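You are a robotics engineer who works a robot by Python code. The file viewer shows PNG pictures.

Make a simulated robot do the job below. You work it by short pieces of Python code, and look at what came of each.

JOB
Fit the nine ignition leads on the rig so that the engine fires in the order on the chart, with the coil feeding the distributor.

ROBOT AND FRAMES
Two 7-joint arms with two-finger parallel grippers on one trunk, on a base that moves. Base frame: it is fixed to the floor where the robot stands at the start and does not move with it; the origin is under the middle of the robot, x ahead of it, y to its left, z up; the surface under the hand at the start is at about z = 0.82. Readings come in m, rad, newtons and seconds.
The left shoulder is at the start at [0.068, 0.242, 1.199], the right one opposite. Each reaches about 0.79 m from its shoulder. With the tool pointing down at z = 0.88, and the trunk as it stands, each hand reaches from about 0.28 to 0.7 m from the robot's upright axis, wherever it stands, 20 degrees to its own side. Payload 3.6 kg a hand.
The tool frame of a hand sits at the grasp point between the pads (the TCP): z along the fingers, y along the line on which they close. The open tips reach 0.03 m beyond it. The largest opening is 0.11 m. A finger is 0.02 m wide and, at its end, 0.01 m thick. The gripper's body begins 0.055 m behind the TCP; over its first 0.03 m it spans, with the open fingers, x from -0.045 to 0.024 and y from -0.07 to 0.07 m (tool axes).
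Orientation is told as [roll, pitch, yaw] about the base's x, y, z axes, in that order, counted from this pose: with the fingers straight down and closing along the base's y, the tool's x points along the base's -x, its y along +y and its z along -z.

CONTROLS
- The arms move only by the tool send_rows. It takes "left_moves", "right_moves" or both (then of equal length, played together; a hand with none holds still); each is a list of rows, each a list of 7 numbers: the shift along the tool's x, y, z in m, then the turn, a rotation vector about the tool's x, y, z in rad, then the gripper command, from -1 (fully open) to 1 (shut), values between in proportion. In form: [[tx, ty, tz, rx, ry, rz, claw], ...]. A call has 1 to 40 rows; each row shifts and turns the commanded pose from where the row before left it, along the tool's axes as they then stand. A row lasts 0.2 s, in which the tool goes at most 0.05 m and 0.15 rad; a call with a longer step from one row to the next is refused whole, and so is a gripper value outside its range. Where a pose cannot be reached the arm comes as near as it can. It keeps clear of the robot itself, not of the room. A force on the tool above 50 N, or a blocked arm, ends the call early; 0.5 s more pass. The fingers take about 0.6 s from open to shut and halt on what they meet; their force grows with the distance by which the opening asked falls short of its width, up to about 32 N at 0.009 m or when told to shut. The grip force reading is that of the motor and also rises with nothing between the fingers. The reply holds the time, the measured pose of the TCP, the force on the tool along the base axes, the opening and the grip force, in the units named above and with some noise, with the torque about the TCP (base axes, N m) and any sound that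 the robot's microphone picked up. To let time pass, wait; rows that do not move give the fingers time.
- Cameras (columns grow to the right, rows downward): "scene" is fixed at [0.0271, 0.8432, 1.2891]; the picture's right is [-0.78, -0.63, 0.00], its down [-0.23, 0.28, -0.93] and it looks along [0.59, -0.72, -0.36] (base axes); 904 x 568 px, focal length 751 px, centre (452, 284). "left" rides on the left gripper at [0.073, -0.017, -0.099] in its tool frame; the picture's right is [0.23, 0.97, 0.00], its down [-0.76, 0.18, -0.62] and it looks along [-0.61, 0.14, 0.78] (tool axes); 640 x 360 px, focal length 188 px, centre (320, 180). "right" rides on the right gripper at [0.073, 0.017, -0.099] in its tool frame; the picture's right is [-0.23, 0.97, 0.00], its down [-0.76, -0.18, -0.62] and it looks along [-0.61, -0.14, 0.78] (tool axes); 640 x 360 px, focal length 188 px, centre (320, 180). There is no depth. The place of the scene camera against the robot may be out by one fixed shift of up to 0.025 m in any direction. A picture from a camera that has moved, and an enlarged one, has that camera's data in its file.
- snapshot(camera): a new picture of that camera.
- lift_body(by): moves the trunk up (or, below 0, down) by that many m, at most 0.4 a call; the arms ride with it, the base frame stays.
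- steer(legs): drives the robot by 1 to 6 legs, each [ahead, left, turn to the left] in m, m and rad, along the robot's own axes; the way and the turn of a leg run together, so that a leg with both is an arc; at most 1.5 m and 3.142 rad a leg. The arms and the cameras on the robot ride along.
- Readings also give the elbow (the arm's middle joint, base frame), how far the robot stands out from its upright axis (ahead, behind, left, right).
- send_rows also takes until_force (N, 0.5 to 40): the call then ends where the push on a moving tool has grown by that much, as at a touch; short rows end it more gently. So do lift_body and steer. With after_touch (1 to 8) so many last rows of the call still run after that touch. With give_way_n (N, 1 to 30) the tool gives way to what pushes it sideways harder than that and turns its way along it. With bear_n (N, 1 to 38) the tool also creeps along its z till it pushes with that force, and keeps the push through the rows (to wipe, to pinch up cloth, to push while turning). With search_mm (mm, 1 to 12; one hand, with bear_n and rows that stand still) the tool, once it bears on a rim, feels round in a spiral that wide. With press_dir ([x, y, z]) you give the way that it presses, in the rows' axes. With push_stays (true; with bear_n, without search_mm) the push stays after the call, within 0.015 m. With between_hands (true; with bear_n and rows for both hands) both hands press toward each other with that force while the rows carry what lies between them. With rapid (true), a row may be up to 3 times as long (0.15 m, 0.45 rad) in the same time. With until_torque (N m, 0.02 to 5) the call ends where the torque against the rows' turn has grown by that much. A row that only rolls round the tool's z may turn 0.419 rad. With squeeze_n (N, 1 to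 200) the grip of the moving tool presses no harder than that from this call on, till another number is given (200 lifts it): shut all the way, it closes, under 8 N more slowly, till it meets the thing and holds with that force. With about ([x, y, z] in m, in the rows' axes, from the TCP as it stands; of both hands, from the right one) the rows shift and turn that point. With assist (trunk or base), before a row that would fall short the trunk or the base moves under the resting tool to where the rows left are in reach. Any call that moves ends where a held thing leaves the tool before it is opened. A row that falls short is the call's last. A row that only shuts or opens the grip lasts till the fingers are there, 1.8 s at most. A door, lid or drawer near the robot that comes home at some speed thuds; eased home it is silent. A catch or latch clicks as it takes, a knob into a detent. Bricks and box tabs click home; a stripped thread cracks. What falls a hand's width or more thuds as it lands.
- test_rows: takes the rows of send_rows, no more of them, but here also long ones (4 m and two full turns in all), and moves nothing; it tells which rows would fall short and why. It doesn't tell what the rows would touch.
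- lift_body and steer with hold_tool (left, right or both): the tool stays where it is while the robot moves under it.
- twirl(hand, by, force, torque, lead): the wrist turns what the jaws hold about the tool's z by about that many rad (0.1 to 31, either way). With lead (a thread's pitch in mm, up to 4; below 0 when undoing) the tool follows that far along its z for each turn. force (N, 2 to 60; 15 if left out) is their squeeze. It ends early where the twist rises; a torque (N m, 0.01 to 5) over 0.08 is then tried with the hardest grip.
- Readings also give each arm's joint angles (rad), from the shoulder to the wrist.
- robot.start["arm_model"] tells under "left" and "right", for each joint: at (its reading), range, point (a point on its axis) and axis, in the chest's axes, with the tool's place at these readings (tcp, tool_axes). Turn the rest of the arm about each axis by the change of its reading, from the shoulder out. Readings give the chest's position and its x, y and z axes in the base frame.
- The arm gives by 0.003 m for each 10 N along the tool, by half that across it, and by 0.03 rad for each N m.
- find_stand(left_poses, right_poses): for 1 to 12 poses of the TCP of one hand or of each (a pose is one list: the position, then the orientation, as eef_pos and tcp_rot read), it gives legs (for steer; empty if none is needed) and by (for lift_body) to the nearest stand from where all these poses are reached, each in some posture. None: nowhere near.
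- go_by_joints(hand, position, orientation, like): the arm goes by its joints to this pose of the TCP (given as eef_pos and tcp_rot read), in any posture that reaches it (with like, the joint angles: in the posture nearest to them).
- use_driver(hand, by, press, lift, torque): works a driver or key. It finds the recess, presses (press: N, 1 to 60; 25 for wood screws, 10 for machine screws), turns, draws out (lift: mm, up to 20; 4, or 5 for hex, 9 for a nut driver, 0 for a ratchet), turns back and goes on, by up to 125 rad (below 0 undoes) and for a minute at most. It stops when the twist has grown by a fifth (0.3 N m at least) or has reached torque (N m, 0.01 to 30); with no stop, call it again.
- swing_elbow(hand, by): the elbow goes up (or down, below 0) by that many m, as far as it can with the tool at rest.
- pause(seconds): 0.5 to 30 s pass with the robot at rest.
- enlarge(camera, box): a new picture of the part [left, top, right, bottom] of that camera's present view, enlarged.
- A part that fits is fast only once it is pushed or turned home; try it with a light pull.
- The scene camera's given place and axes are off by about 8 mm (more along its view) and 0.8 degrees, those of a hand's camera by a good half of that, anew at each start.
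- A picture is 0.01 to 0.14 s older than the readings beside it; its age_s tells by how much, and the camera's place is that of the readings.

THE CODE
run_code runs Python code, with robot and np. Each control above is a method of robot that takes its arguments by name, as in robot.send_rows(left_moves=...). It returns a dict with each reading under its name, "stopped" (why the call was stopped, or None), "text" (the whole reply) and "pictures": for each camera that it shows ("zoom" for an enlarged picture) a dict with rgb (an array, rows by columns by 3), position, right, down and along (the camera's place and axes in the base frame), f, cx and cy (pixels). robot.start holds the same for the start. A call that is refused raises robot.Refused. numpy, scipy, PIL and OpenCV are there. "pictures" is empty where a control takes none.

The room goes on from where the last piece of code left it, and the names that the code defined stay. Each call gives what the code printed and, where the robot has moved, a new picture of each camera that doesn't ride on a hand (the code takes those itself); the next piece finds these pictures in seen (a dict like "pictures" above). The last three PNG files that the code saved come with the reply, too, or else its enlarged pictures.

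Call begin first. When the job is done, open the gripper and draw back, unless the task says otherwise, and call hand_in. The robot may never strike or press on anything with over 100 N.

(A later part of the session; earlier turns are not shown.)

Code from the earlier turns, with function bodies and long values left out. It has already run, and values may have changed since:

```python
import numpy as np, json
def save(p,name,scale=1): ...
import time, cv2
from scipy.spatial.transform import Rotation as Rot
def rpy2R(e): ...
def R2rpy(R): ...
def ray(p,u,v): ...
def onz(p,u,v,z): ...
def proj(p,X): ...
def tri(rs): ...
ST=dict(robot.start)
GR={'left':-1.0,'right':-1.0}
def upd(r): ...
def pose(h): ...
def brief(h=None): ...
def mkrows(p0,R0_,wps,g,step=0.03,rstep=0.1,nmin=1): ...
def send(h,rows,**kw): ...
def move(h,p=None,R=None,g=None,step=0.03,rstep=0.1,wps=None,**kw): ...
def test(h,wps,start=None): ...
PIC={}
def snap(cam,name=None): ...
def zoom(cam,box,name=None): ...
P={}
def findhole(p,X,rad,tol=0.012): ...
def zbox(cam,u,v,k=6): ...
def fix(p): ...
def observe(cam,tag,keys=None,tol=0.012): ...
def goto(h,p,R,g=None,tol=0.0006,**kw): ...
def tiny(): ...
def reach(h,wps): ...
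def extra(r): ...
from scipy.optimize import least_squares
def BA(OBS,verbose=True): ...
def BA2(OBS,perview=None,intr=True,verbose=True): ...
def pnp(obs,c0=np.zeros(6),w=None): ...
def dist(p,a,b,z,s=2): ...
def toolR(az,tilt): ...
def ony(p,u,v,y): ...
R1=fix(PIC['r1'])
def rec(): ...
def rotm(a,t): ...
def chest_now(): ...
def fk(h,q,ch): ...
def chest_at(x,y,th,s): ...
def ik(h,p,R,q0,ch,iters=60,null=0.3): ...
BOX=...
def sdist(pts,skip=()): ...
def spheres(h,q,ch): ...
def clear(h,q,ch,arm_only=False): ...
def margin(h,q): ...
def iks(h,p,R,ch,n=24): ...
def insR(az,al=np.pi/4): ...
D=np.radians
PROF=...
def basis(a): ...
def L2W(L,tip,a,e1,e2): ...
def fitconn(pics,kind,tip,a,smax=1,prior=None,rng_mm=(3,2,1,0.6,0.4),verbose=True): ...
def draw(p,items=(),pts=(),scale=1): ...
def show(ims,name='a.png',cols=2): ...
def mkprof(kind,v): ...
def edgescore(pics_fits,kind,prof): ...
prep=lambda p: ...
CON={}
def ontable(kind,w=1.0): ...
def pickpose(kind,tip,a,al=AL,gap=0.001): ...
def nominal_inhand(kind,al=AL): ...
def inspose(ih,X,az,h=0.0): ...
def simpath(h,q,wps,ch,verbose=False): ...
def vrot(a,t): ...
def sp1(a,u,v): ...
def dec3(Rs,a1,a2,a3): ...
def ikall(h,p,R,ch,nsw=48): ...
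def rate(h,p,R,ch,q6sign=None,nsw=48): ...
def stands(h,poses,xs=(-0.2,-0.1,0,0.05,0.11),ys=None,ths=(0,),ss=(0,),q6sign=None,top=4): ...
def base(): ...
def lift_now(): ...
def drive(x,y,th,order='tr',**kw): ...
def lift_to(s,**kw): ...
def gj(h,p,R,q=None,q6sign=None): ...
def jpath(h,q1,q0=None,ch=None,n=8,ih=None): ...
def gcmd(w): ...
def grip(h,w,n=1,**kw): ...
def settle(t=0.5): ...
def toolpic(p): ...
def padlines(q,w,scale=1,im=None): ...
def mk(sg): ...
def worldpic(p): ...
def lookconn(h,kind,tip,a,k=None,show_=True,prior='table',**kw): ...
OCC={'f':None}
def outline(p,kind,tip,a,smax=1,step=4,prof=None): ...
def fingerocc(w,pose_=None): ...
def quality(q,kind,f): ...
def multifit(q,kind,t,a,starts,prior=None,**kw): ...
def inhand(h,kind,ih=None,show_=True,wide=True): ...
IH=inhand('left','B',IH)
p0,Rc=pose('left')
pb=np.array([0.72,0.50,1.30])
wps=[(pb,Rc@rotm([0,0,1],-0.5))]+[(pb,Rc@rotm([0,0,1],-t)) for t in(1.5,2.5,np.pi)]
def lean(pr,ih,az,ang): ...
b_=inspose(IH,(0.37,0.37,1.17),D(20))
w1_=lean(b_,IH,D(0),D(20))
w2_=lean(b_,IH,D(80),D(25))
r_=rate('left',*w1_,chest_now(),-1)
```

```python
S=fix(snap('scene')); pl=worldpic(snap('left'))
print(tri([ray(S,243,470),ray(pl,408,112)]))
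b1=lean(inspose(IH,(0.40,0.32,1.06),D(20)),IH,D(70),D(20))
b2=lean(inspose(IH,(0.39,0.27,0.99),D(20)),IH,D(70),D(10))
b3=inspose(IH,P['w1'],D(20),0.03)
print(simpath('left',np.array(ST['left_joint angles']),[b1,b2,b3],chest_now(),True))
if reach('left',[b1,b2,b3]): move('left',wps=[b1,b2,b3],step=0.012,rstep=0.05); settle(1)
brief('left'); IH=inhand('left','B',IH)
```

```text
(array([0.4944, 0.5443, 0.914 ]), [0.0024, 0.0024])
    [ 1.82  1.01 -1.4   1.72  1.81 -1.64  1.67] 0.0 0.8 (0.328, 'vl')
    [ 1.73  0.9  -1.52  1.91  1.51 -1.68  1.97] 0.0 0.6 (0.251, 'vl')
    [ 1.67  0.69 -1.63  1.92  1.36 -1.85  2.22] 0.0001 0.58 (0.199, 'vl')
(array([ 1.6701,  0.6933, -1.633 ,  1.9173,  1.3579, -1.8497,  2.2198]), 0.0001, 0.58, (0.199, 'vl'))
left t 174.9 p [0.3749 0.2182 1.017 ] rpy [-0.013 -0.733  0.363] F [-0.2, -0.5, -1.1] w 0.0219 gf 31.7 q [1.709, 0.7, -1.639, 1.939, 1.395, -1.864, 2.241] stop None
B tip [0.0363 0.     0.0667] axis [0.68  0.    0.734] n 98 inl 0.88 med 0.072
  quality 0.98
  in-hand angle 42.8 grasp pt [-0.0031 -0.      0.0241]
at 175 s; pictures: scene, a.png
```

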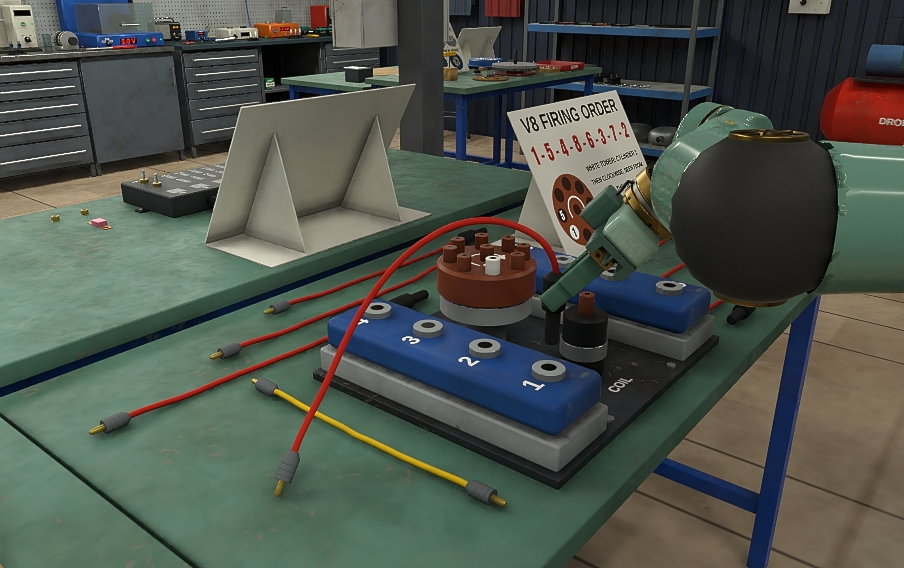

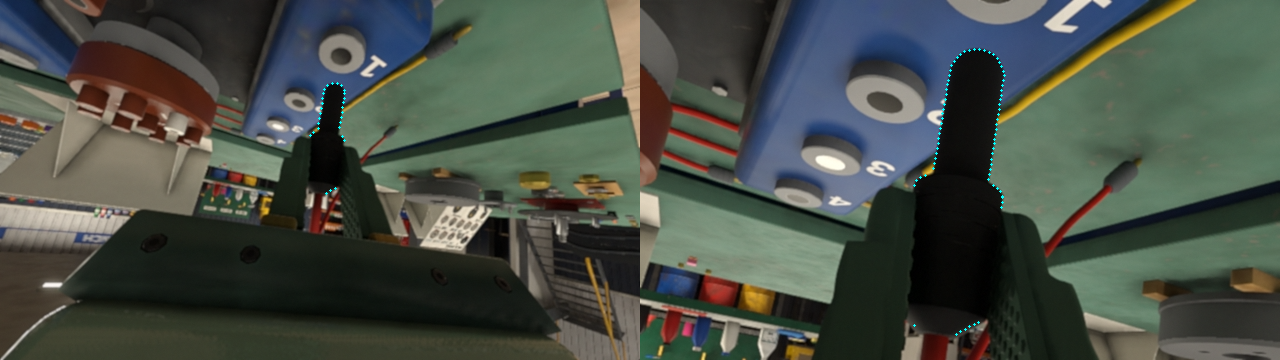

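```python
def locrig(h,target,maxd=0.3,tol=0.005,verbose=True,nmax=7):
    """true tool pose in the rig's frame, from the holes the hand camera sees"""
    p=worldpic(snap(h)); pt_,Rt=pose(h); obs=[]; ims=[]
    ks=sorted(P,key=lambda k:np.linalg.norm(P[k]-P[target]))
    for k in ks:
        d=P[k]-p['position']
        if len(obs)>=nmax or np.linalg.norm(d)>maxd or d@p['along']<0.03 or -d[2]/np.linalg.norm(d)<0.2 or k in FILLED: continue
        u,v=proj(p,P[k])
        if not(10<u<630 and 10<v<215): continue
        q=worldpic(zoom(h,zbox(h,u,v))); rad=0.00825 if k[0]=='w' else 0.004
        c,sc,rr,res=findhole(q,P[k],rad,tol)
        ok=sc>0.12 and abs(rr/rad-1)<0.12 and res<0.07
        if verbose>1 or k==target: print('   ',k,'score',round(float(sc),2),'r',round(rr/rad,3),'res',round(res,3),'off',(onz(q,*c,P[k][2])-P[k]).round(4),ok)
        if ok: obs.append((k,q,c))
        if k==target:
            im=draw(q); cv2.drawMarker(im,tuple(int(x) for x in c),(0,255,0),cv2.MARKER_CROSS,9); PIC['hole']=im
    def un(x): return pt_+x[:3],Rot.from_rotvec(x[3:]).as_matrix()@Rt
    def res(x):
        p1,R1=un(x); out=[]
        for k,q,c in obs:
            Xr=pt_+Rt@(R1.T@(P[k]-p1)); dd=(Xr-q['position'])@q['along']
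            out+=list((proj(q,Xr)-c)/q['f']*dd*1000/0.1)
        return np.r_[out,x[:3]/0.002,x[3:]/0.004]
    s=least_squares(res,np.zeros(6),x_scale=0.001,loss='soft_l1',f_scale=2)
    if verbose: print('  locrig',[o[0] for o in obs],'d',(s.x*1000).round(1),'maxres',np.abs(s.fun[:-6]).max().round(1) if obs else None)
    return un(s.x),[o[0] for o in obs]
FILLED=set()
(tp,tR),ks=locrig('left','w1',verbose=2)
print('tip-hole',tp+tR@IH[0]-P['w1'],'axis',tR@IH[1])
tipw,aw=tp+tR@IH[0],tR@IH[1]
q=fix(zoom('scene',zbox('scene',*proj(S,tipw))))
f=fitconn([q],'B',tipw,aw,smax=0.042,prior=None,rng_mm=(2,1,0.6))
print('scene px diff (mm)',(proj(q,f[0])-proj(q,tipw))/q['f']*((tipw-q['position'])@q['along'])*1000)
show([draw(q,[('B',tipw,aw)],[P['w1']]),PIC['hole']])
```

```text
w1 score 0.4 r 1.02 res 0.009 off [ 0.0002 -0.0002  0.    ] True
    w2 score 0.35 r 1.012 res 0.009 off [ 0.0005 -0.0003  0.    ] True
    t1 score 0.21 r 1.051 res 0.02 off [ 0.0002 -0.0007  0.    ] True
    t2 score 0.09 r 0.832 res 0.203 off [ 0.0111 -0.0028  0.    ] False
  locrig ['w1', 'w2', 't1'] d [ 0.1  0.6 -0.3 -2.1  0.2  1. ] maxres 0.2
tip-hole [ 0.0007 -0.0003  0.028 ] axis [-0.0102 -0.016  -0.9998]
B tip [0.3937 0.2173 0.9405] axis [-0.003 -0.    -1.   ] n 136 inl 0.98 med 0.065
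scene px diff (mm) [ 1.8835 -0.7346]
at 175 s; pictures: a.png
```

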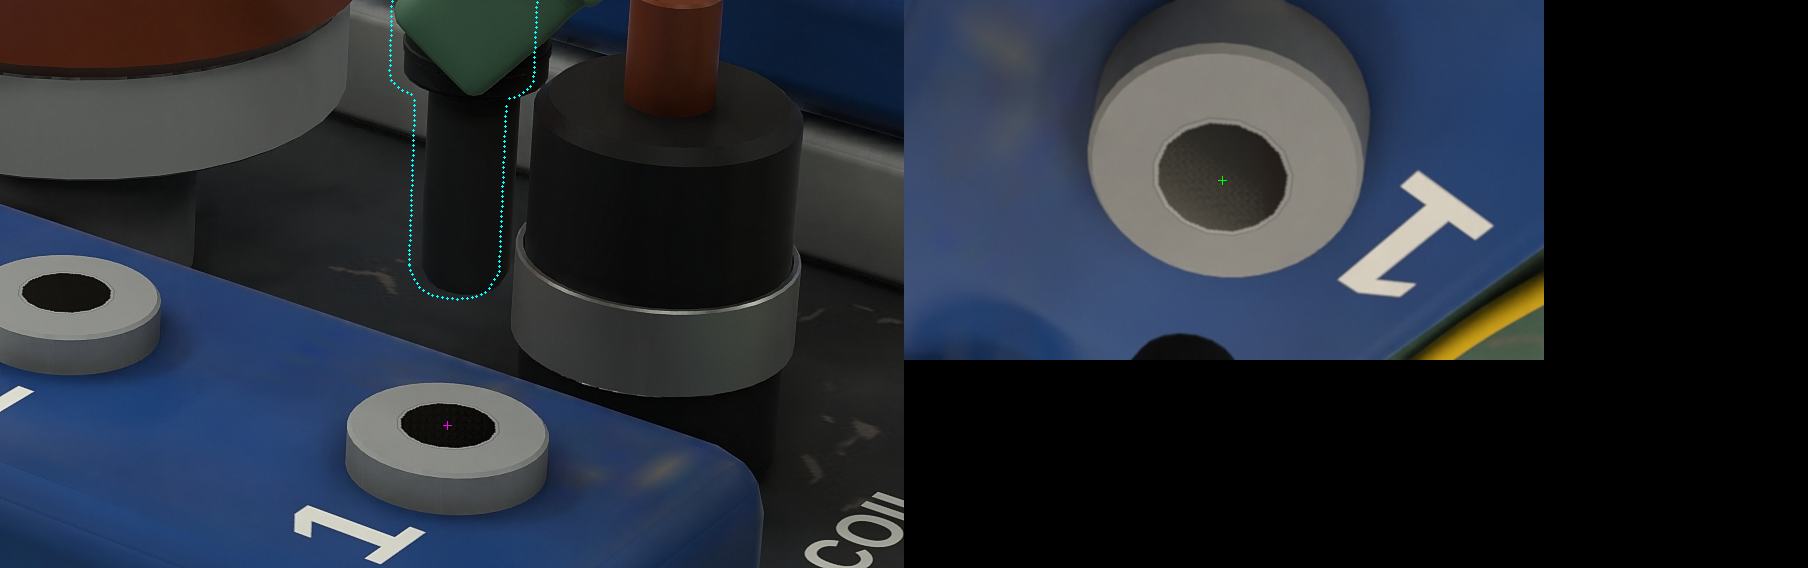

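```python
def fuse(h,kind,ih,tp,tR,show_=True):
    """slide the in-hand estimate along the hand camera's ray to match the scene camera"""
    tipw,aw=tp+tR@ih[0],tR@ih[1]
    q=fix(zoom('scene',zbox('scene',*proj(S,tipw-0.01*aw))))
    lp=PROF[kind][0][-1][0]
    f=fitconn([q],kind,tipw,aw,smax=lp+0.002,prior=lambda t,a: np.r_[(a-aw)*3,((t-tipw)@q['along'])*100],rng_mm=(2,1,0.6),verbose=False)
    ql=quality(q,kind,f)
    cam=tp+tR@toolpic(PIC['ih'])['position']; d=tipw-cam; d/=np.linalg.norm(d)
    sc=q['f']/((tipw-q['position'])@q['along'])
    e=(proj(q,f[0])-proj(q,tipw))/sc; J=(proj(q,tipw+0.001*d)-proj(q,tipw))/sc/0.001
    t=(J@e)/(J@J); print('  fuse: slide',round(t*1000,2),'mm, left over',((e-J*t)*1000).round(2),'J',J.round(2),'quality',round(ql,2))
    new=(ih[0]+tR.T@d*t,ih[1])
    PIC['fuse']=draw(q,[(kind,tp+tR@new[0],aw)])[104:464,132:772]
    return new
def corrected(h,ih,tp,tR,X_,hgt,az=None):
    """reading-frame pose that puts the tip at X_+hgt with the axis straight down"""
    pt_,Rt=pose(h); v=tR@ih[1]; rv=np.cross(v,[0,0,-1.]); dR=Rot.from_rotvec(rv).as_matrix()
    Rn=dR@tR; pn=np.array(X_)+[0,0,hgt]-Rn@ih[0]
    return pt_+(pn-tp),dR@Rt
IH=fuse('left','B',IH,tp,tR); print(IH)
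move('left',*corrected('left',IH,tp,tR,P['w1'],0.012),step=0.005); settle()
for i in range(2):
    (tp,tR),ks=locrig('left','w1'); print('tip-hole',tp+tR@IH[0]-P['w1'],'axis',tR@IH[1])
    fuse('left','B',IH,tp,tR)
    if i==0: move('left',*corrected('left',IH,tp,tR,P['w1'],0.006),step=0.005); settle()
show([PIC['fuse'],PIC['hole']])
```

```text
fuse: slide -2.18 mm, left over [0.08 0.15] J [-0.84  0.46] quality 0.63
(array([ 0.0367, -0.0003,  0.0646]), array([0.6796, 0.0001, 0.7335]))
    w1 score 0.29 r 1.014 res 0.01 off [0.0011 0.0005 0.    ] True
  locrig ['w1'] d [-0.4 -0.1 -0.6 -0.1  0.2  0. ] maxres 0.0
tip-hole [0.0003 0.0002 0.0114] axis [ 0.0015  0.0092 -1.    ]
  fuse: slide -0.06 mm, left over [0.1  0.19] J [-0.85  0.44] quality 0.53
    w1 score 0.22 r 0.985 res 0.178 off [0.0083 0.0042 0.    ] False
  locrig [] d [0. 0. 0. 0. 0. 0.] maxres None
tip-hole [-0.0016 -0.0014  0.0067] axis [-0.0033 -0.0035 -1.    ]
  fuse: slide 1.78 mm, left over [-0.44 -0.83] J [-0.85  0.45] quality 0.55
at 178 s; pictures: scene, a.png
```

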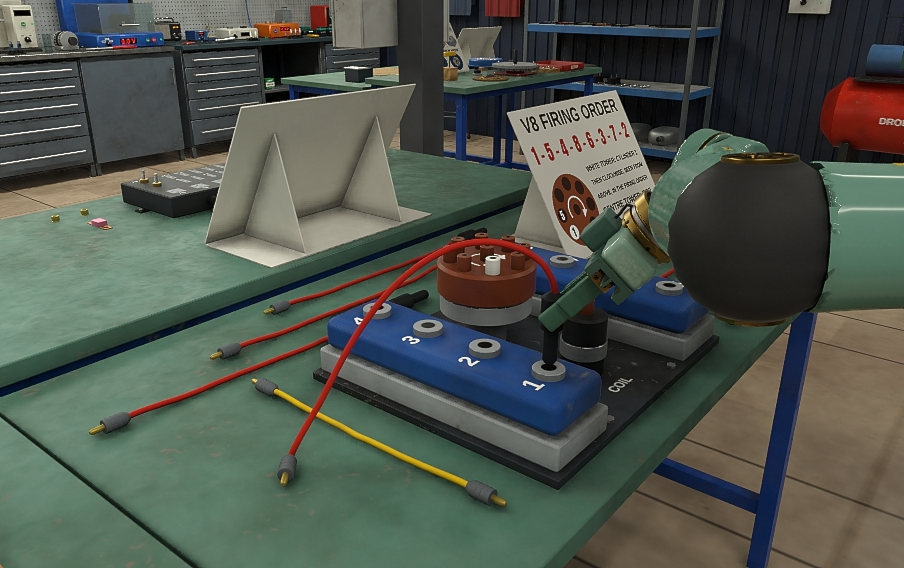

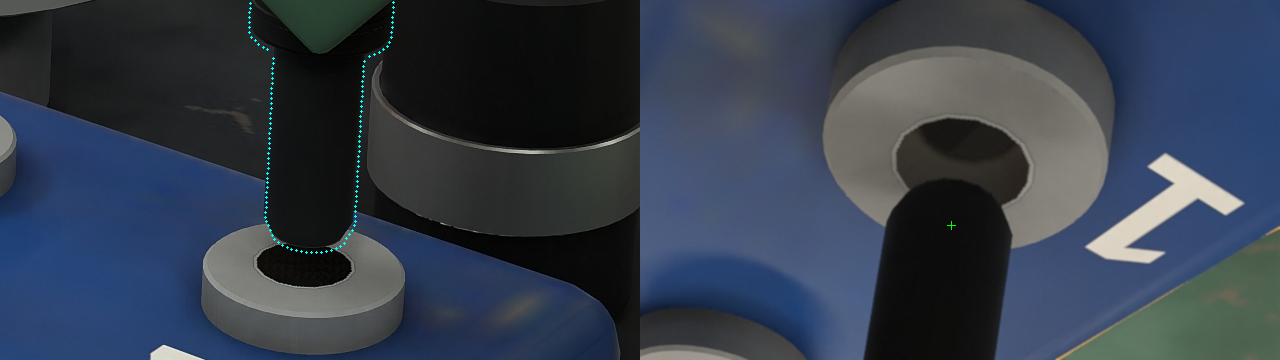

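```python
def rel(h,d,step=0.004,tail=0,**kw):
    p0,Rc=pose(h); rows=mkrows(p0,Rc,[(p0+np.array(d),Rc)],GR[h],step)+[[0,0,0,0,0,0,GR[h]]]*tail
    r=upd(robot.send_rows(**{h+'_moves':rows},**kw)); extra(r); return r
def tipstate(h,ih,k):
    p0,Rc=pose(h); print('tip-hole',((p0+Rc@ih[0]-P[k])*1000).round(1),'F',ST[h+'_contact_force'],'T',ST[h+'_wrist_torque'],'w',ST[h+'_width'])
for d in(0.012,0.012,0.012,0.008):
    r=rel('left',[0,0,-d],step=0.003,until_force=8); tipstate('left',IH,'w1')
    if r['stopped']: break
show([draw(zoom('scene',zbox('scene',*proj(S,P['w1']+[0,0,0.02]))))])
```

```text
tip-hole [-1.   0.4 -3.5] F [0.0, -1.1, 0.9] T [-0.03, -0.01, 0.01] w 0.0219
tip-hole [ -1.1   0.2 -16.1] F [-2.2, -1.5, 4.6] T [-0.1, 0.09, 0.0] w 0.0219
  >> stopped in row 5 (left hand): the force on the tool changed by as much as was asked; the commanded pose now lies on the row's line, as far along as the tool got
tip-hole [ -0.9   0.5 -24.4] F [-2.2, -0.3, 1.5] T [-0.09, 0.17, 0.0] w 0.0219
at 183 s; pictures: scene, a.png
```

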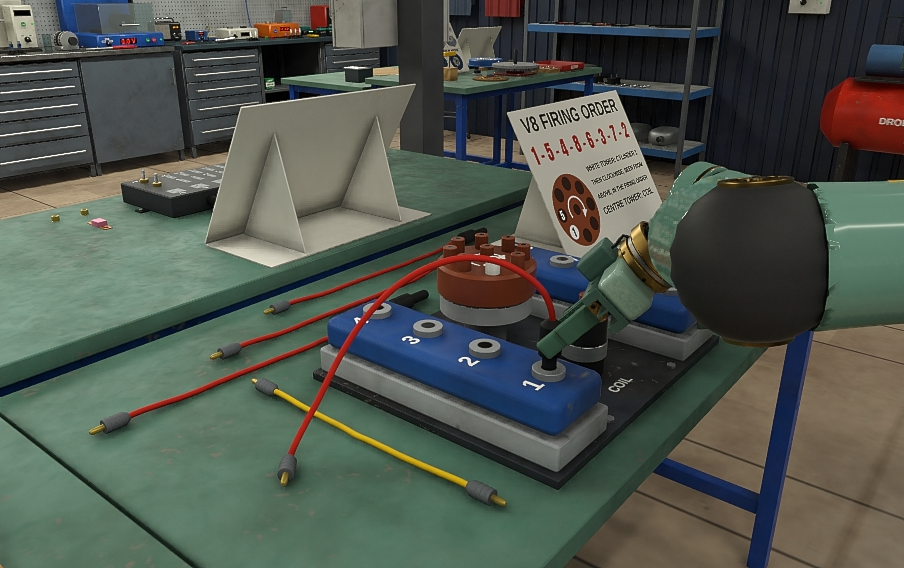

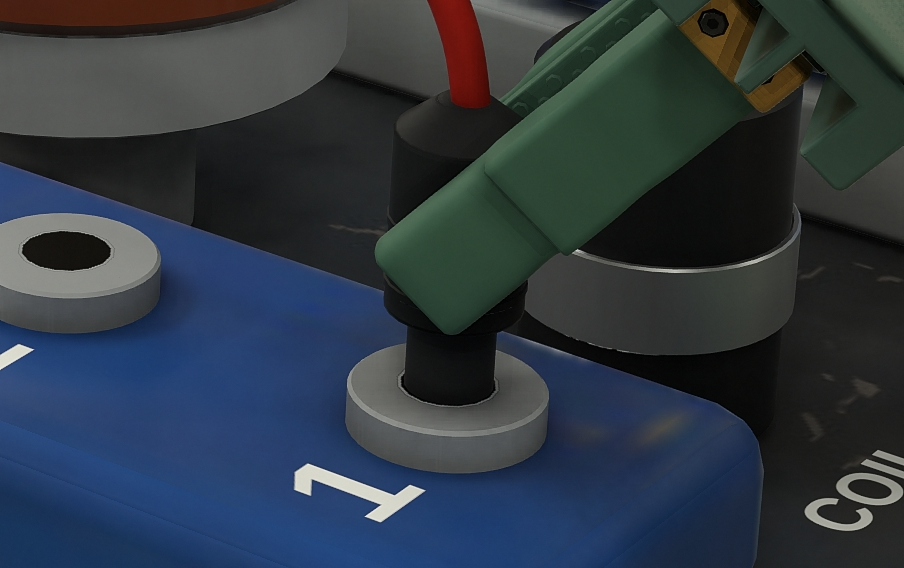

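```python
for d in(0.006,0.006,0.004,0.003):
    r=rel('left',[0,0,-d],step=0.002,until_force=18,tail=0); tipstate('left',IH,'w1')
    if r['stopped']: break
show([draw(zoom('scene',zbox('scene',*proj(S,P['w1']+[0,0,0.02]))))])
```

```text
tip-hole [ -0.5   0.1 -24.7] F [-1.9, -1.8, 12.5] T [-0.1, 0.01, 0.0] w 0.0219
tip-hole [ -0.7   0.5 -30.2] F [-0.5, -1.5, 11.7] T [-0.1, 0.04, 0.0] w 0.0219
tip-hole [  0.9  -0.3 -33. ] F [-1.4, -2.8, 12.2] T [-0.14, 0.03, -0.02] w 0.0219
tip-hole [  1.   -0.5 -34.5] F [-2.0, -3.6, 13.5] T [-0.13, 0.02, -0.07] w 0.0219
at 187 s; pictures: scene, a.png
```

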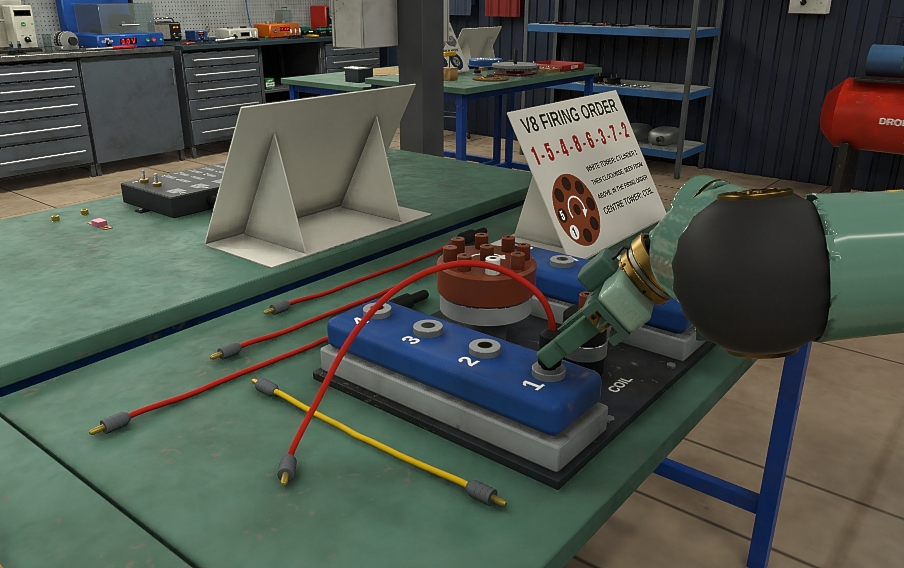

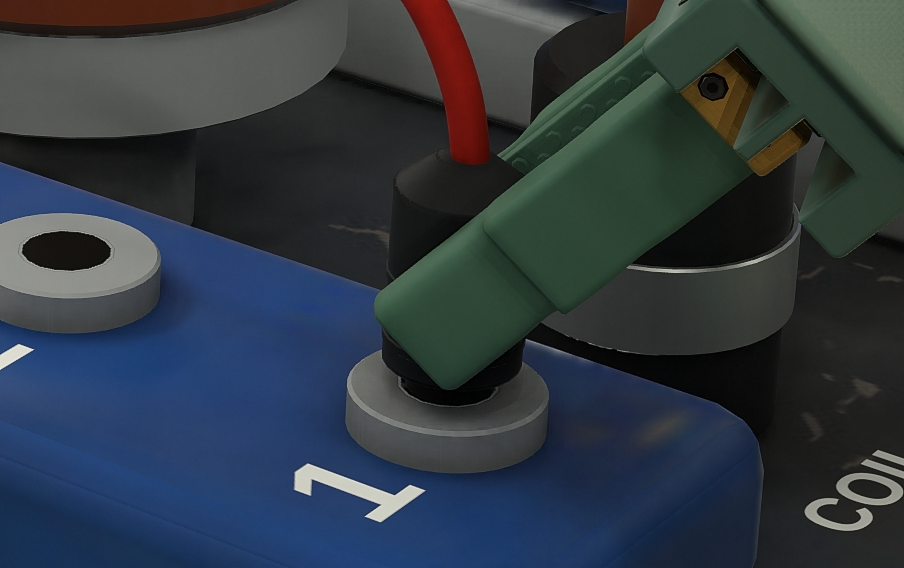

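```python
for d in(0.003,0.003,0.003,0.003):
    r=rel('left',[0,0,-d],step=0.0015,until_force=10,tail=0); tipstate('left',IH,'w1')
    if r['stopped'] or ST['left_contact_force'][2]>19: break
show([draw(zoom('scene',zbox('scene',*proj(S,P['w1']+[0,0,0.02]))))])
```

```text
tip-hole [  0.2  -0.9 -37.5] F [-2.1, -1.5, 14.3] T [-0.08, 0.08, -0.02] w 0.0219
  >> heard: snap
tip-hole [  0.3  -0.5 -39.4] F [-2.5, -0.9, 17.3] T [-0.05, 0.09, 0.03] w 0.0219
tip-hole [  0.2  -0.4 -39.7] F [-2.1, -0.4, 23.4] T [-0.03, 0.2, -0.01] w 0.0219
at 189 s; pictures: scene, a.png
```

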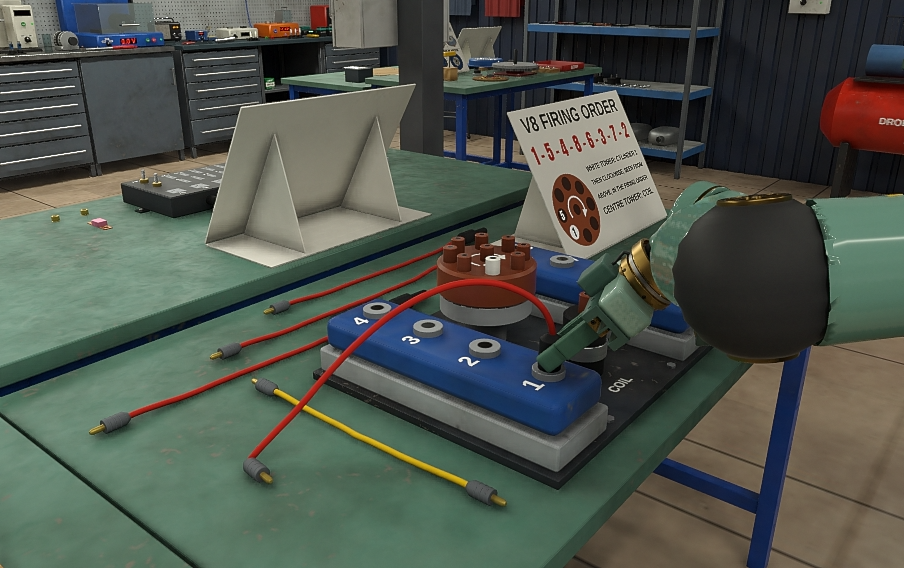

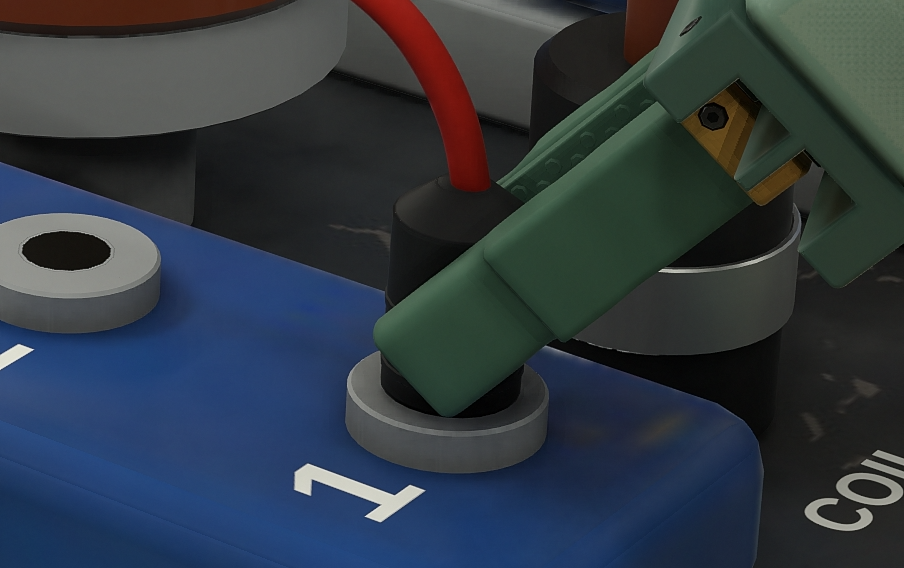

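```python
for i in range(8):
    fz=ST['left_contact_force'][2]
    if fz<-2.5: break
    rel('left',[0,0,float(np.clip((fz+4)*0.00035,0.001,0.006))],step=0.003,tail=2); tipstate('left',IH,'w1')
rel('left',[0,0,-0.0015],tail=2); tipstate('left',IH,'w1')
grip('left',0.040); brief('left')
p0,Rc=pose('left'); rel('left',-0.05*Rc[:,2]+[0,0,0.0],step=0.01); rel('left',[-0.03,0,0.08],step=0.02); FILLED.add('w1')
show([draw(zoom('scene',zbox('scene',*proj(S,P['w1']+[0,0,0.02]))))[104:464,132:772],draw(zoom('scene',zbox('scene',265,470)))[104:464,132:772]])
```

```text
tip-hole [  0.1  -0.4 -39.8] F [-2.2, -1.8, 9.9] T [-0.09, 0.04, 0.03] w 0.0219
tip-hole [  0.2  -1.3 -41. ] F [-0.5, -2.8, 0.8] T [-0.12, 0.05, -0.03] w 0.0219
tip-hole [  0.2  -1.5 -40.9] F [0.8, -4.3, -2.8] T [-0.21, 0.01, -0.11] w 0.0219
tip-hole [  0.2  -1.5 -40.9] F [-0.4, -3.2, 0.4] T [-0.19, 0.05, -0.06] w 0.0219
left t 194.3 p [0.3775 0.2205 0.9467] rpy [-0.007 -0.744  0.353] F [-0.6, 0.2, 0.4] w 0.0399 gf 0.0 q [1.559, 0.677, -1.695, 1.878, 1.173, -1.747, 2.243] stop None
at 197 s; pictures: scene, a.png
```

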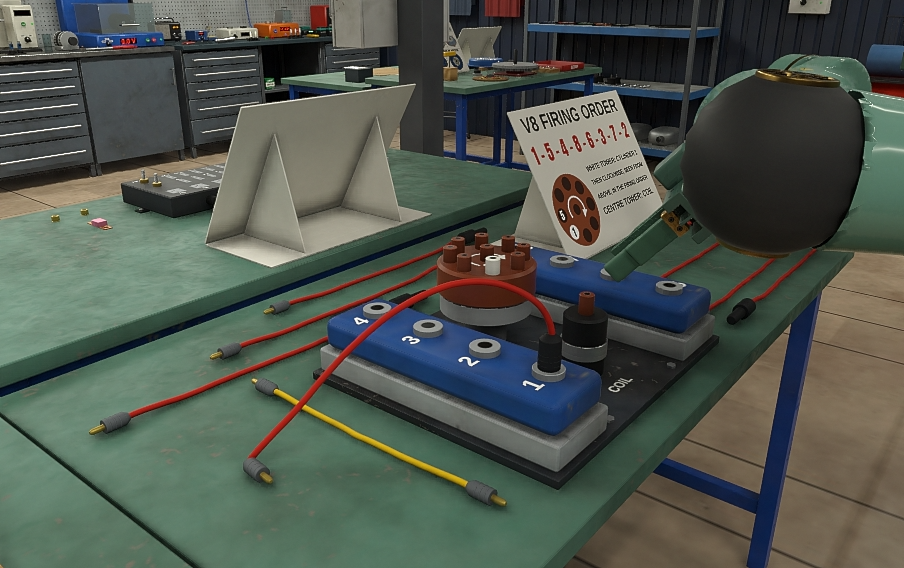

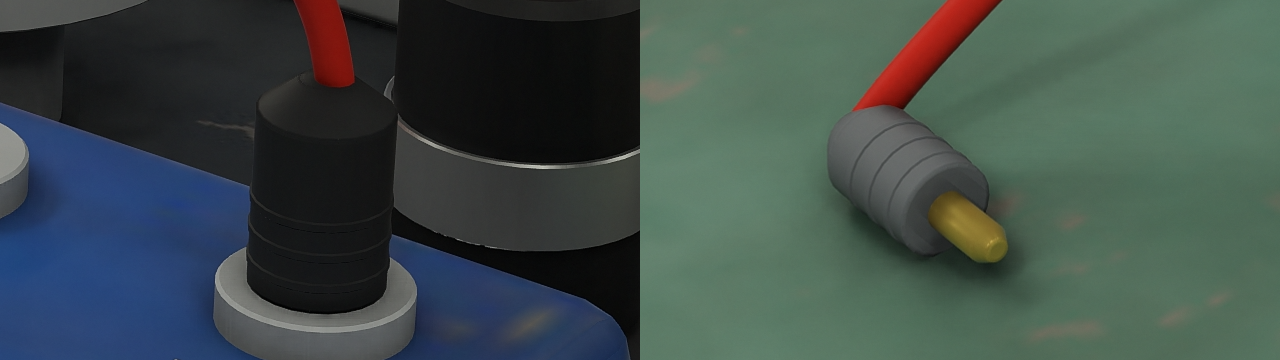

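```python
def seatcheck(k,kind,cam='scene'):
    lp=PROF[kind][0][-1][0]; tip=P[k]-[0,0,lp]; a=np.array([0,0,-1.])
    p=S if cam=='scene' else worldpic(snap(cam))
    q=zoom(cam,zbox(cam,*proj(p,P[k]+[0,0,0.015]))); q=fix(q) if cam=='scene' else worldpic(q)
    OCC['f']=lambda p_,X_: X_[:,2]<P[k][2]-0.0003
    try:
        f=fitconn([q],kind,tip,a,prior=lambda t,a_: np.r_[(a_-a)*3,(t-tip)[:2]*1000*0.3],rng_mm=(1.5,1,0.6),verbose=False)
        print(k,'gap mm',round((f[0]-tip)[2]*1000,2),'quality',round(quality(q,kind,f),2)); im=draw(q,[(kind,tip,a)])
    finally: OCC['f']=None
    return im[104:464,272:632] if cam=='scene' else im[:,140:500]
im=seatcheck('w1','B'); show([im])
CON['cB']=(onz(R1,560/2,407/2,0.8325),np.array([0,-1.,0])); CON['dB']=(onz(R1,501/2,444/2,0.8325),np.array([0,-1.,0])); print(CON['cB'],CON['dB'])
def onx(p,u,v,x):
    o,d=ray(p,u,v); return o+d*(x-o[0])/d[0]
for x in(0.98,1.0,1.02,1.04): print('far table edge',onx(S,0,363,x),onx(S,0,386,x))
ihB=nominal_inhand('B')
for h in('left','right'):
    print(h); sg=1 if h=='left' else -1
    for nm in('cB','dB'):
        for s6 in(1,-1):
            print(nm,s6); stands(h,[pickpose('B',*CON[nm])],xs=(0.11,),ys=np.arange(-0.45,0.31,0.075),ths=[-sg*t for t in(30,45,60,75)],ss=(-0.02,-0.06),q6sign=s6,top=2)
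```

```text
w1 gap mm -0.21 quality 0.82
(array([ 0.8221, -0.1956,  0.8325]), array([ 0., -1.,  0.])) (array([ 0.8876, -0.3344,  0.8325]), array([ 0., -1.,  0.]))
far table edge [0.98   0.5538 0.8568] [0.98   0.5598 0.827 ]
far table edge [1.     0.5477 0.8477] [1.     0.5539 0.8173]
far table edge [1.02   0.5416 0.8387] [1.02   0.5479 0.8076]
far table edge [1.04   0.5355 0.8296] [1.04   0.5419 0.7979]
left
cB 1
0.79 (0.11, 0.0, -75, -0.02) (array([ 1. ,  1.8, -1.8,  1.4,  0.1,  0.7, -2.3]), 0.71, 0.08)
0.77 (0.11, -0.07, -60, -0.02) (array([-0.4,  1.7, -0.4,  1.3,  0.1,  0.8, -2.3]), 0.73, 0.078)
cB -1
0.88 (0.11, -0.07, -75, -0.02) (array([-0.3,  1.8, -1.2,  1.3, -1.7, -1.2,  0.9]), 0.73, 0.09)
0.87 (0.11, -0.15, -75, -0.02) (array([-0.2,  1.8, -1.5,  1.2, -1.6, -1.5,  0.9]), 0.81, 0.088)
dB 1
0.97 (0.11, -0.07, -75, -0.06) (array([ 0.6,  1.7, -1.2,  1.1, -0.2,  0.9, -2. ]), 0.88, 0.098)
0.92 (0.11, -0.07, -75, -0.02) (array([ 1. ,  1.5, -1.7,  0.9, -0.2,  0.9, -2. ]), 0.74, 0.102)
dB -1
0.78 (0.11, -0.07, -75, -0.06) (array([-0.5,  1.9, -0.6,  1.1, -2.1, -1. ,  1.3]), 0.63, 0.087)
0.76 (0.11, -0.15, -75, -0.06) (array([ 0. ,  1.8, -1.1,  1.1, -2.2, -1.1,  1.3]), 0.67, 0.078)
right
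cB 1
0.88 (0.11, -0.07, 75, -0.02) (array([-0.3,  1.7, -0.6,  1.4, -2. ,  1.6,  2.2]), 0.79, 0.09)
0.88 (0.11, 0.0, 75, -0.02) (array([-0.1,  1.8, -1. ,  1.4, -1.8,  1.3,  2.3]), 0.74, 0.09)
cB -1
0.89 (0.11, -0.07, 75, -0.02) (array([-0.3,  1.7, -0.6,  1.4,  2.1, -1.6,  0. ]), 0.8, 0.09)
0.88 (0.11, 0.0, 75, -0.02) (array([-0.1,  1.8, -1. ,  1.4,  2. , -1.3, -0.2]), 0.76, 0.09)
dB 1
0.88 (0.11, 0.0, 75, -0.06) (array([ 0.1,  1.7, -1.5,  0.9, -1.2,  1. ,  1.7]), 0.72, 0.097)
0.84 (0.11, -0.07, 75, -0.06) (array([-0.5,  1.8, -1. ,  1. , -1.2,  1. ,  1.8]), 0.69, 0.087)
dB -1
0.8 (0.11, 0.08, 60, -0.06) (array([-0.3,  1.7, -0.7,  0.9,  2. , -1.3, -0.7]), 0.67, 0.082)
0.76 (0.11, 0.0, 75, -0.06) (array([ 0.7,  1.8, -2. ,  0.9,  2.2, -1.1, -0.8]), 0.61, 0.088)
at 197 s; pictures: a.png
```

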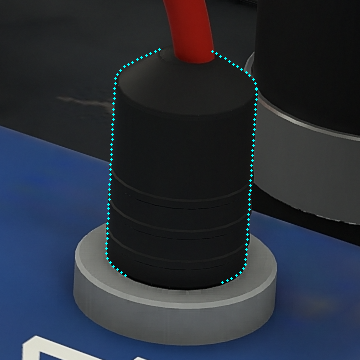

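```python
pp,Rp=pickpose('T',*CON['dT']); ihT=nominal_inhand('T')
stands('left',[(pp,Rp),(pp+[0,0,0.1],Rp)],xs=(0.09,0.11),ys=np.arange(-0.15,0.21,0.05),ths=(-50,-60,-70,-80),ss=(-0.02,-0.05),q6sign=-1,top=5)
def safe_gj(h,p,R,q=None,q6sign=None,minz=None,mincl=0.03,ih=None):
    ch=chest_now()
    if q is None:
        r=rate(h,p,R,ch,q6sign)
        if r is None: print('no ik'); return False
        q=r[1]; print('gj target',r[0],q.round(2),r[2:4])
    q0=np.array(ST[h+'_joint angles']); zs=[];cs=[]
    for t in np.linspace(0,1,13):
        qq=q0+t*(q-q0); p_,R_,_,_=fk(h,qq,ch); zs.append((p_+R_@(ih[0] if ih is not None else np.array([0,0,0.03])))[2]); cs.append(clear(h,qq,ch))
    lim=minz if minz is not None else min(zs[0],zs[-1])-0.03
    if min(zs)<lim or min(cs)[0]<mincl:
        print('unsafe joint path',round(min(zs),3),min(cs)); jpath(h,q,ih=ih,n=6); return False
    r=gj(h,p,R,q); return not r['stopped']
if safe_gj('left',np.array([0.42,0.26,1.25]),toolR(D(150),0.0),q6sign=-1):
    drive(0.03,0.0,0); brief()
    drive(0.03,0.0,-65,hold_tool='left'); brief()
tiny()
```

```text
0.85 (0.11, 0.1, -80, -0.05) (array([ 0.1,  1.6, -1. ,  0.9,  2.1, -1.6, -0.4]), 0.69, 0.089) (array([ 0.9,  1.8, -1.4,  1.1,  2. , -1.9, -0.3]), 0.73, 0.134)
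0.84 (0.11, -0.05, -70, -0.05) (array([-0.5,  1.7, -0.6,  0.9,  2.2, -1.3, -0.6]), 0.68, 0.093) (array([ 1. ,  1.8, -1.5,  1.1,  1.9, -1.8, -0.5]), 0.72, 0.133)
0.79 (0.11, 0.0, -70, -0.05) (array([ 0.9,  1.6, -1.5,  0.9,  1.9, -1.6, -0.4]), 0.72, 0.079) (array([ 1.3,  1.8, -1.5,  1.1,  1.9, -2. , -0.3]), 0.79, 0.116)
0.78 (0.11, 0.05, -80, -0.05) (array([ 0.1,  1.7, -1.2,  0.9,  2.2, -1.4, -0.6]), 0.63, 0.095) (array([ 0.8,  1.9, -1.5,  1.1,  2.1, -1.7, -0.5]), 0.66, 0.147)
0.74 (0.11, 0.0, -70, -0.02) (array([ 0.6,  1.5, -1.3,  0.8,  1.9, -1.6, -0.5]), 0.6, 0.079) (array([ 0.6,  1.7, -1.1,  1. ,  1.9, -1.8, -0.4]), 0.84, 0.147)
gj target 0.26 [ 2.15  0.16 -1.44  0.33  2.73 -2.76  0.88] (0.1, 0.358)
base [ 0.0209  0.0026 -0.002 ] None
left t 204.3 p [0.6402 0.2425 1.2501] rpy [ 0.     0.001 -0.514] F [-0.2, -0.7, 0.2] w 0.0399 gf 0.0 q [2.124, 0.175, -1.351, 0.365, 2.693, -2.81, 0.944] stop None
right t 204.3 p [ 0.3998 -0.4205  1.1298] rpy [-0.001 -0.006 -0.007] F [-0.5, 0.6, 0.0] w 0.1099 gf 0.0 q [1.503, 1.382, -0.857, 1.974, -2.637, 2.793, 2.525] stop None
  >> cut short: leg 2
base [ 0.0317  0.0025 -0.053 ] None
left t 206.0 p [0.6392 0.2411 1.2491] rpy [ 0.003  0.001 -0.519] F [0.7, 0.6, -0.8] w 0.0399 gf 0.1 q [2.142, 0.393, -1.461, 0.714, 2.857, -2.789, 1.117] stop None
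right t 206.0 p [ 0.389  -0.4395  1.1291] rpy [-0.002 -0.005 -0.053] F [-0.6, 0.2, 0.4] w 0.1099 gf 0.1 q [1.503, 1.382, -0.855, 1.974, -2.637, 2.793, 2.525] stop None
at 206 s; pictures: scene, z.png
```

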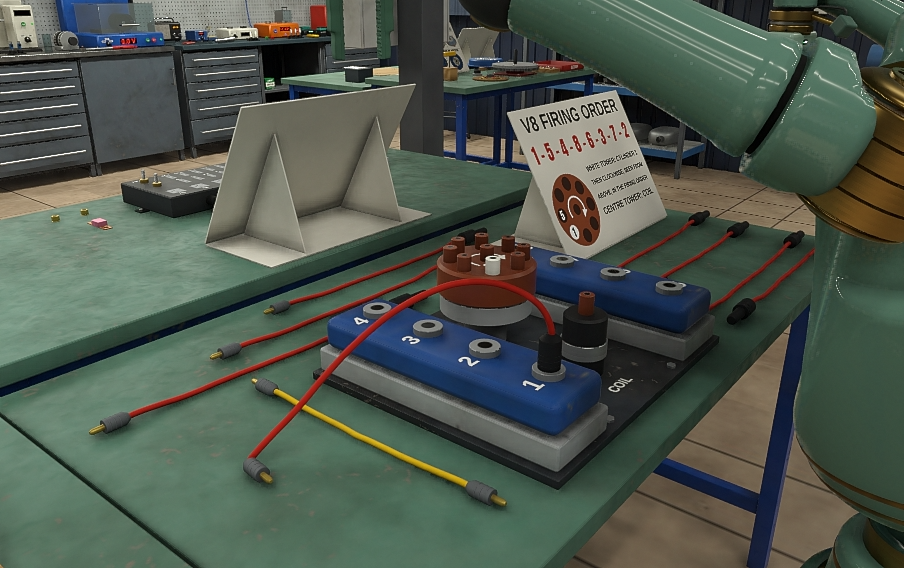

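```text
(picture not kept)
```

```python
pm,Rm=np.array([0.72,0.24,1.13]),toolR(D(60),D(45))
r_=rate('left',pm,Rm,chest_now(),-1); print(r_)
print(simpath('left',r_[1],[(pm,Rm,chest_at(0.03,0,D(t),-0.02)) for t in(-20,-45,-70)],chest_now(),True))
if safe_gj('left',pm,Rm,r_[1]):
    drive(*base()[:2],-70,hold_tool='left'); brief()
S=fix(snap('scene')); tiny()
```

```text
(0.92, array([ 1.9484,  0.3171, -1.7373,  1.0052,  1.7788, -2.1635, -0.6995]), 0.7, 0.232, array([0.4189, 0.2932, 1.2467]))
    [ 2.09  0.87 -1.85  1.48  1.95 -2.39 -0.4 ] 0.0 0.48 (0.226, 'vl')
    [ 2.96  1.45 -2.56  1.75  2.86 -2.86  0.72] 0.1865 0.0 (0.203, 'coil')
    [ 1.99  2.35 -1.32  1.9   1.89 -2.81 -0.53] 0.1865 0.0 (0.14, 'vl')
(array([ 1.9851,  2.3484, -1.3192,  1.9045,  1.8928, -2.8116, -0.5288]), 0.1865, 0.0, (0.14, 'vl'))
  >> cut short: leg 1
base [ 0.0314 -0.0004 -0.616 ] None
left t 213.4 p [0.7151 0.251  1.1294] rpy [-0.002  0.786 -2.078] F [-0.5, 0.5, -0.6] w 0.0399 gf 0.1 q [2.302, 1.374, -1.969, 1.754, 2.093, -2.702, -0.178] stop None
right t 213.4 p [ 0.0977 -0.5635  1.1299] rpy [-0.004 -0.006 -0.615] F [-0.4, 0.6, 0.5] w 0.1099 gf 0.1 q [1.555, 1.388, -0.902, 1.972, -2.623, 2.789, 2.531] stop None
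at 213 s; pictures: scene, z.png
```

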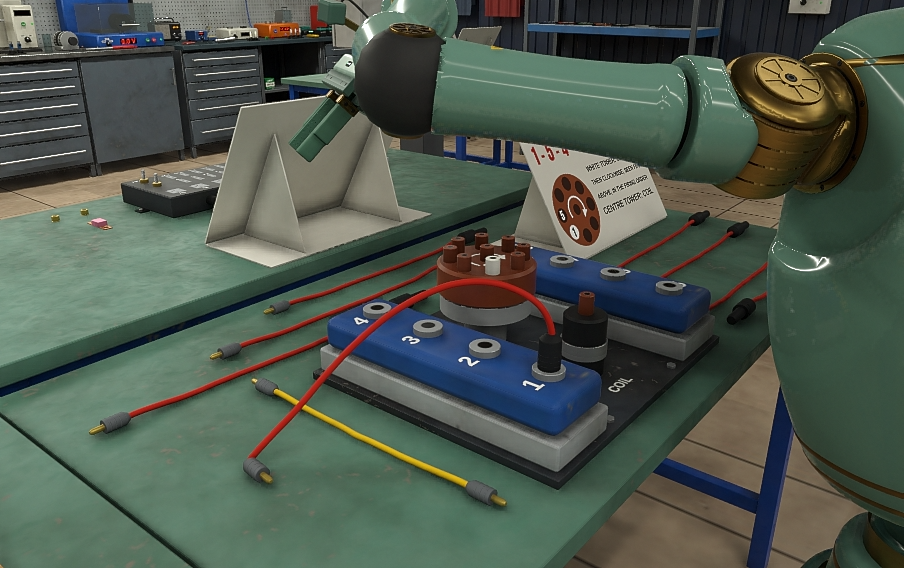

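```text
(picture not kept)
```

```python
BOX['arch1']=((0.37,0.2,0.8),(0.48,0.42,1.04))
BOX['ltab']=((0.3,0.72,0.8),(1.5,1.6,0.92)); BOX['lch']=((0.8,0.85,0.8),(1.3,1.6,1.12)); BOX['scam']=((-0.03,0.79,1.2),(0.08,0.9,1.35))
def sweep(stand,qs,order='tr'):
    b=base(); s=lift_now(); x,y,th=stand; out={}
    for h in qs:
        c=(9,'')
        for t in np.linspace(0,2,17):
            t1,t2=min(t,1),max(t-1,0)
            if order!='tr': t1,t2=t2,t1
            ch=chest_at(b[0]+t1*(x-b[0]),b[1]+t1*(y-b[1]),b[2]+t2*(D(th)-b[2]),s); c=min(c,clear(h,qs[h],ch))
        out[h]=c
    return out
def qnow(h): return np.array(ST[h+'_joint angles'])
def ride(h,stand,p,R,q6sign=None,order='tr',q=None,ih=None,**kw):
    ch=chest_at(stand[0],stand[1],D(stand[2]),lift_now())
    if q is None:
        r=rate(h,p,R,ch,q6sign); q=r[1]; print('ride target',r[0],q.round(2),r[2:4])
    o='right' if h=='left' else 'left'
    sw=sweep(stand,{h:q,o:qnow(o)},order); print('sweep',sw)
    if min(sw.values())[0]<0.03: return False
    p1,R1,_,_=fk(h,q,chest_now())
    if not safe_gj(h,p1,R1,q,ih=ih,**kw): return False
    drive(*stand,order=order); return True
ok=ride('left',(0.03,0.0,-70),np.array([0.80,0.17,1.05]),toolR(D(70),D(45)),-1); brief()
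S=fix(snap('scene')); z=fix(zoom('scene',[680,300,904,560])); save(z,'a.png')
```

```text
ride target 0.69 [ 1.4   2.03 -1.42  1.54  1.74 -2.15 -0.46] (0.53, 0.105)
sweep {'left': (0.077, 'arch1'), 'right': (0.385, 'table')}
unsafe joint path 0.989 (0.054, 'arch1')
   [0.715 0.252 1.13 ] z [ 0.34  0.62 -0.71] (0.092, 'arch1')
   [0.704 0.297 1.083] z [ 0.22  0.61 -0.76] (0.074, 'arch1')
   [0.686 0.348 1.046] z [ 0.1   0.6  -0.79] (0.059, 'arch1')
   [0.662 0.404 1.022] z [ 0.   0.6 -0.8] (0.054, 'arch1')
   [0.632 0.463 1.013] z [-0.08  0.61 -0.79] (0.06, 'arch1')
   [0.599 0.523 1.022] z [-0.14  0.64 -0.76] (0.065, 'arch1')
   [0.565 0.58  1.049] z [-0.18  0.68 -0.71] (0.077, 'arch1')
left t 213.4 p [0.7151 0.251  1.1294] rpy [-0.002  0.786 -2.078] F [-0.5, 0.5, -0.6] w 0.0399 gf 0.1 q [2.302, 1.374, -1.969, 1.754, 2.093, -2.702, -0.178] stop None
right t 213.4 p [ 0.0977 -0.5635  1.1299] rpy [-0.004 -0.006 -0.615] F [-0.4, 0.6, 0.5] w 0.1099 gf 0.1 q [1.555, 1.388, -0.902, 1.972, -2.623, 2.789, 2.531] stop None
at 213 s; pictures: a.png
```

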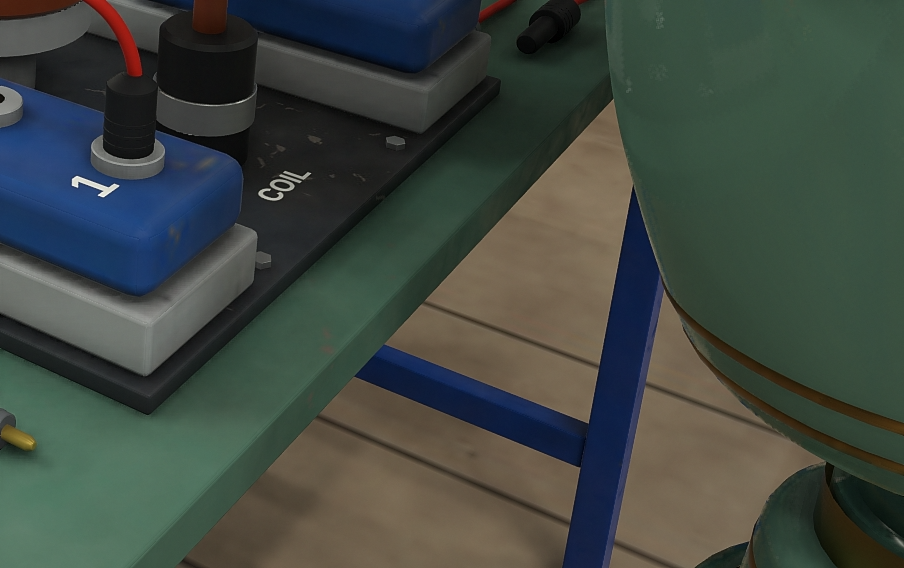

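```python
ok=ride('left',(0.03,0.0,-70),np.array([0.80,0.17,1.05]),toolR(D(70),D(45)),-1,minz=0.96); brief()
S=fix(snap('scene'))
# line where the torso would have to be to come within reach of the table edge
im=draw(S)
for xx,c in((0.30,(255,0,0)),(0.22,(255,255,0))):
    uv=proj(S,np.array([[xx,0.05,z_] for z_ in(0.78,0.82,0.95,1.1)])); cv2.polylines(im,[uv.astype(np.int32)],False,c,1)
    for u,v in uv: cv2.circle(im,(int(u),int(v)),3,c,-1)
show([im])
```

```text
ride target 0.69 [ 1.4   2.03 -1.42  1.54  1.74 -2.15 -0.46] (0.53, 0.105)
sweep {'left': (0.077, 'arch1'), 'right': (0.385, 'table')}
base [ 0.0295 -0.003  -1.22  ] None
left t 217.9 p [0.8009 0.173  1.0492] rpy [-0.003  0.785 -1.921] F [-0.8, 0.4, -0.1] w 0.0399 gf 0.1 q [1.283, 2.047, -1.375, 1.538, 1.756, -2.079, -0.475] stop None
right t 217.9 p [-0.234  -0.5012  1.1297] rpy [-0.001 -0.005 -1.219] F [0.3, 0.3, -0.9] w 0.1099 gf 0.0 q [1.571, 1.388, -0.909, 1.972, -2.632, 2.805, 2.517] stop None
at 218 s; pictures: scene, a.png
```

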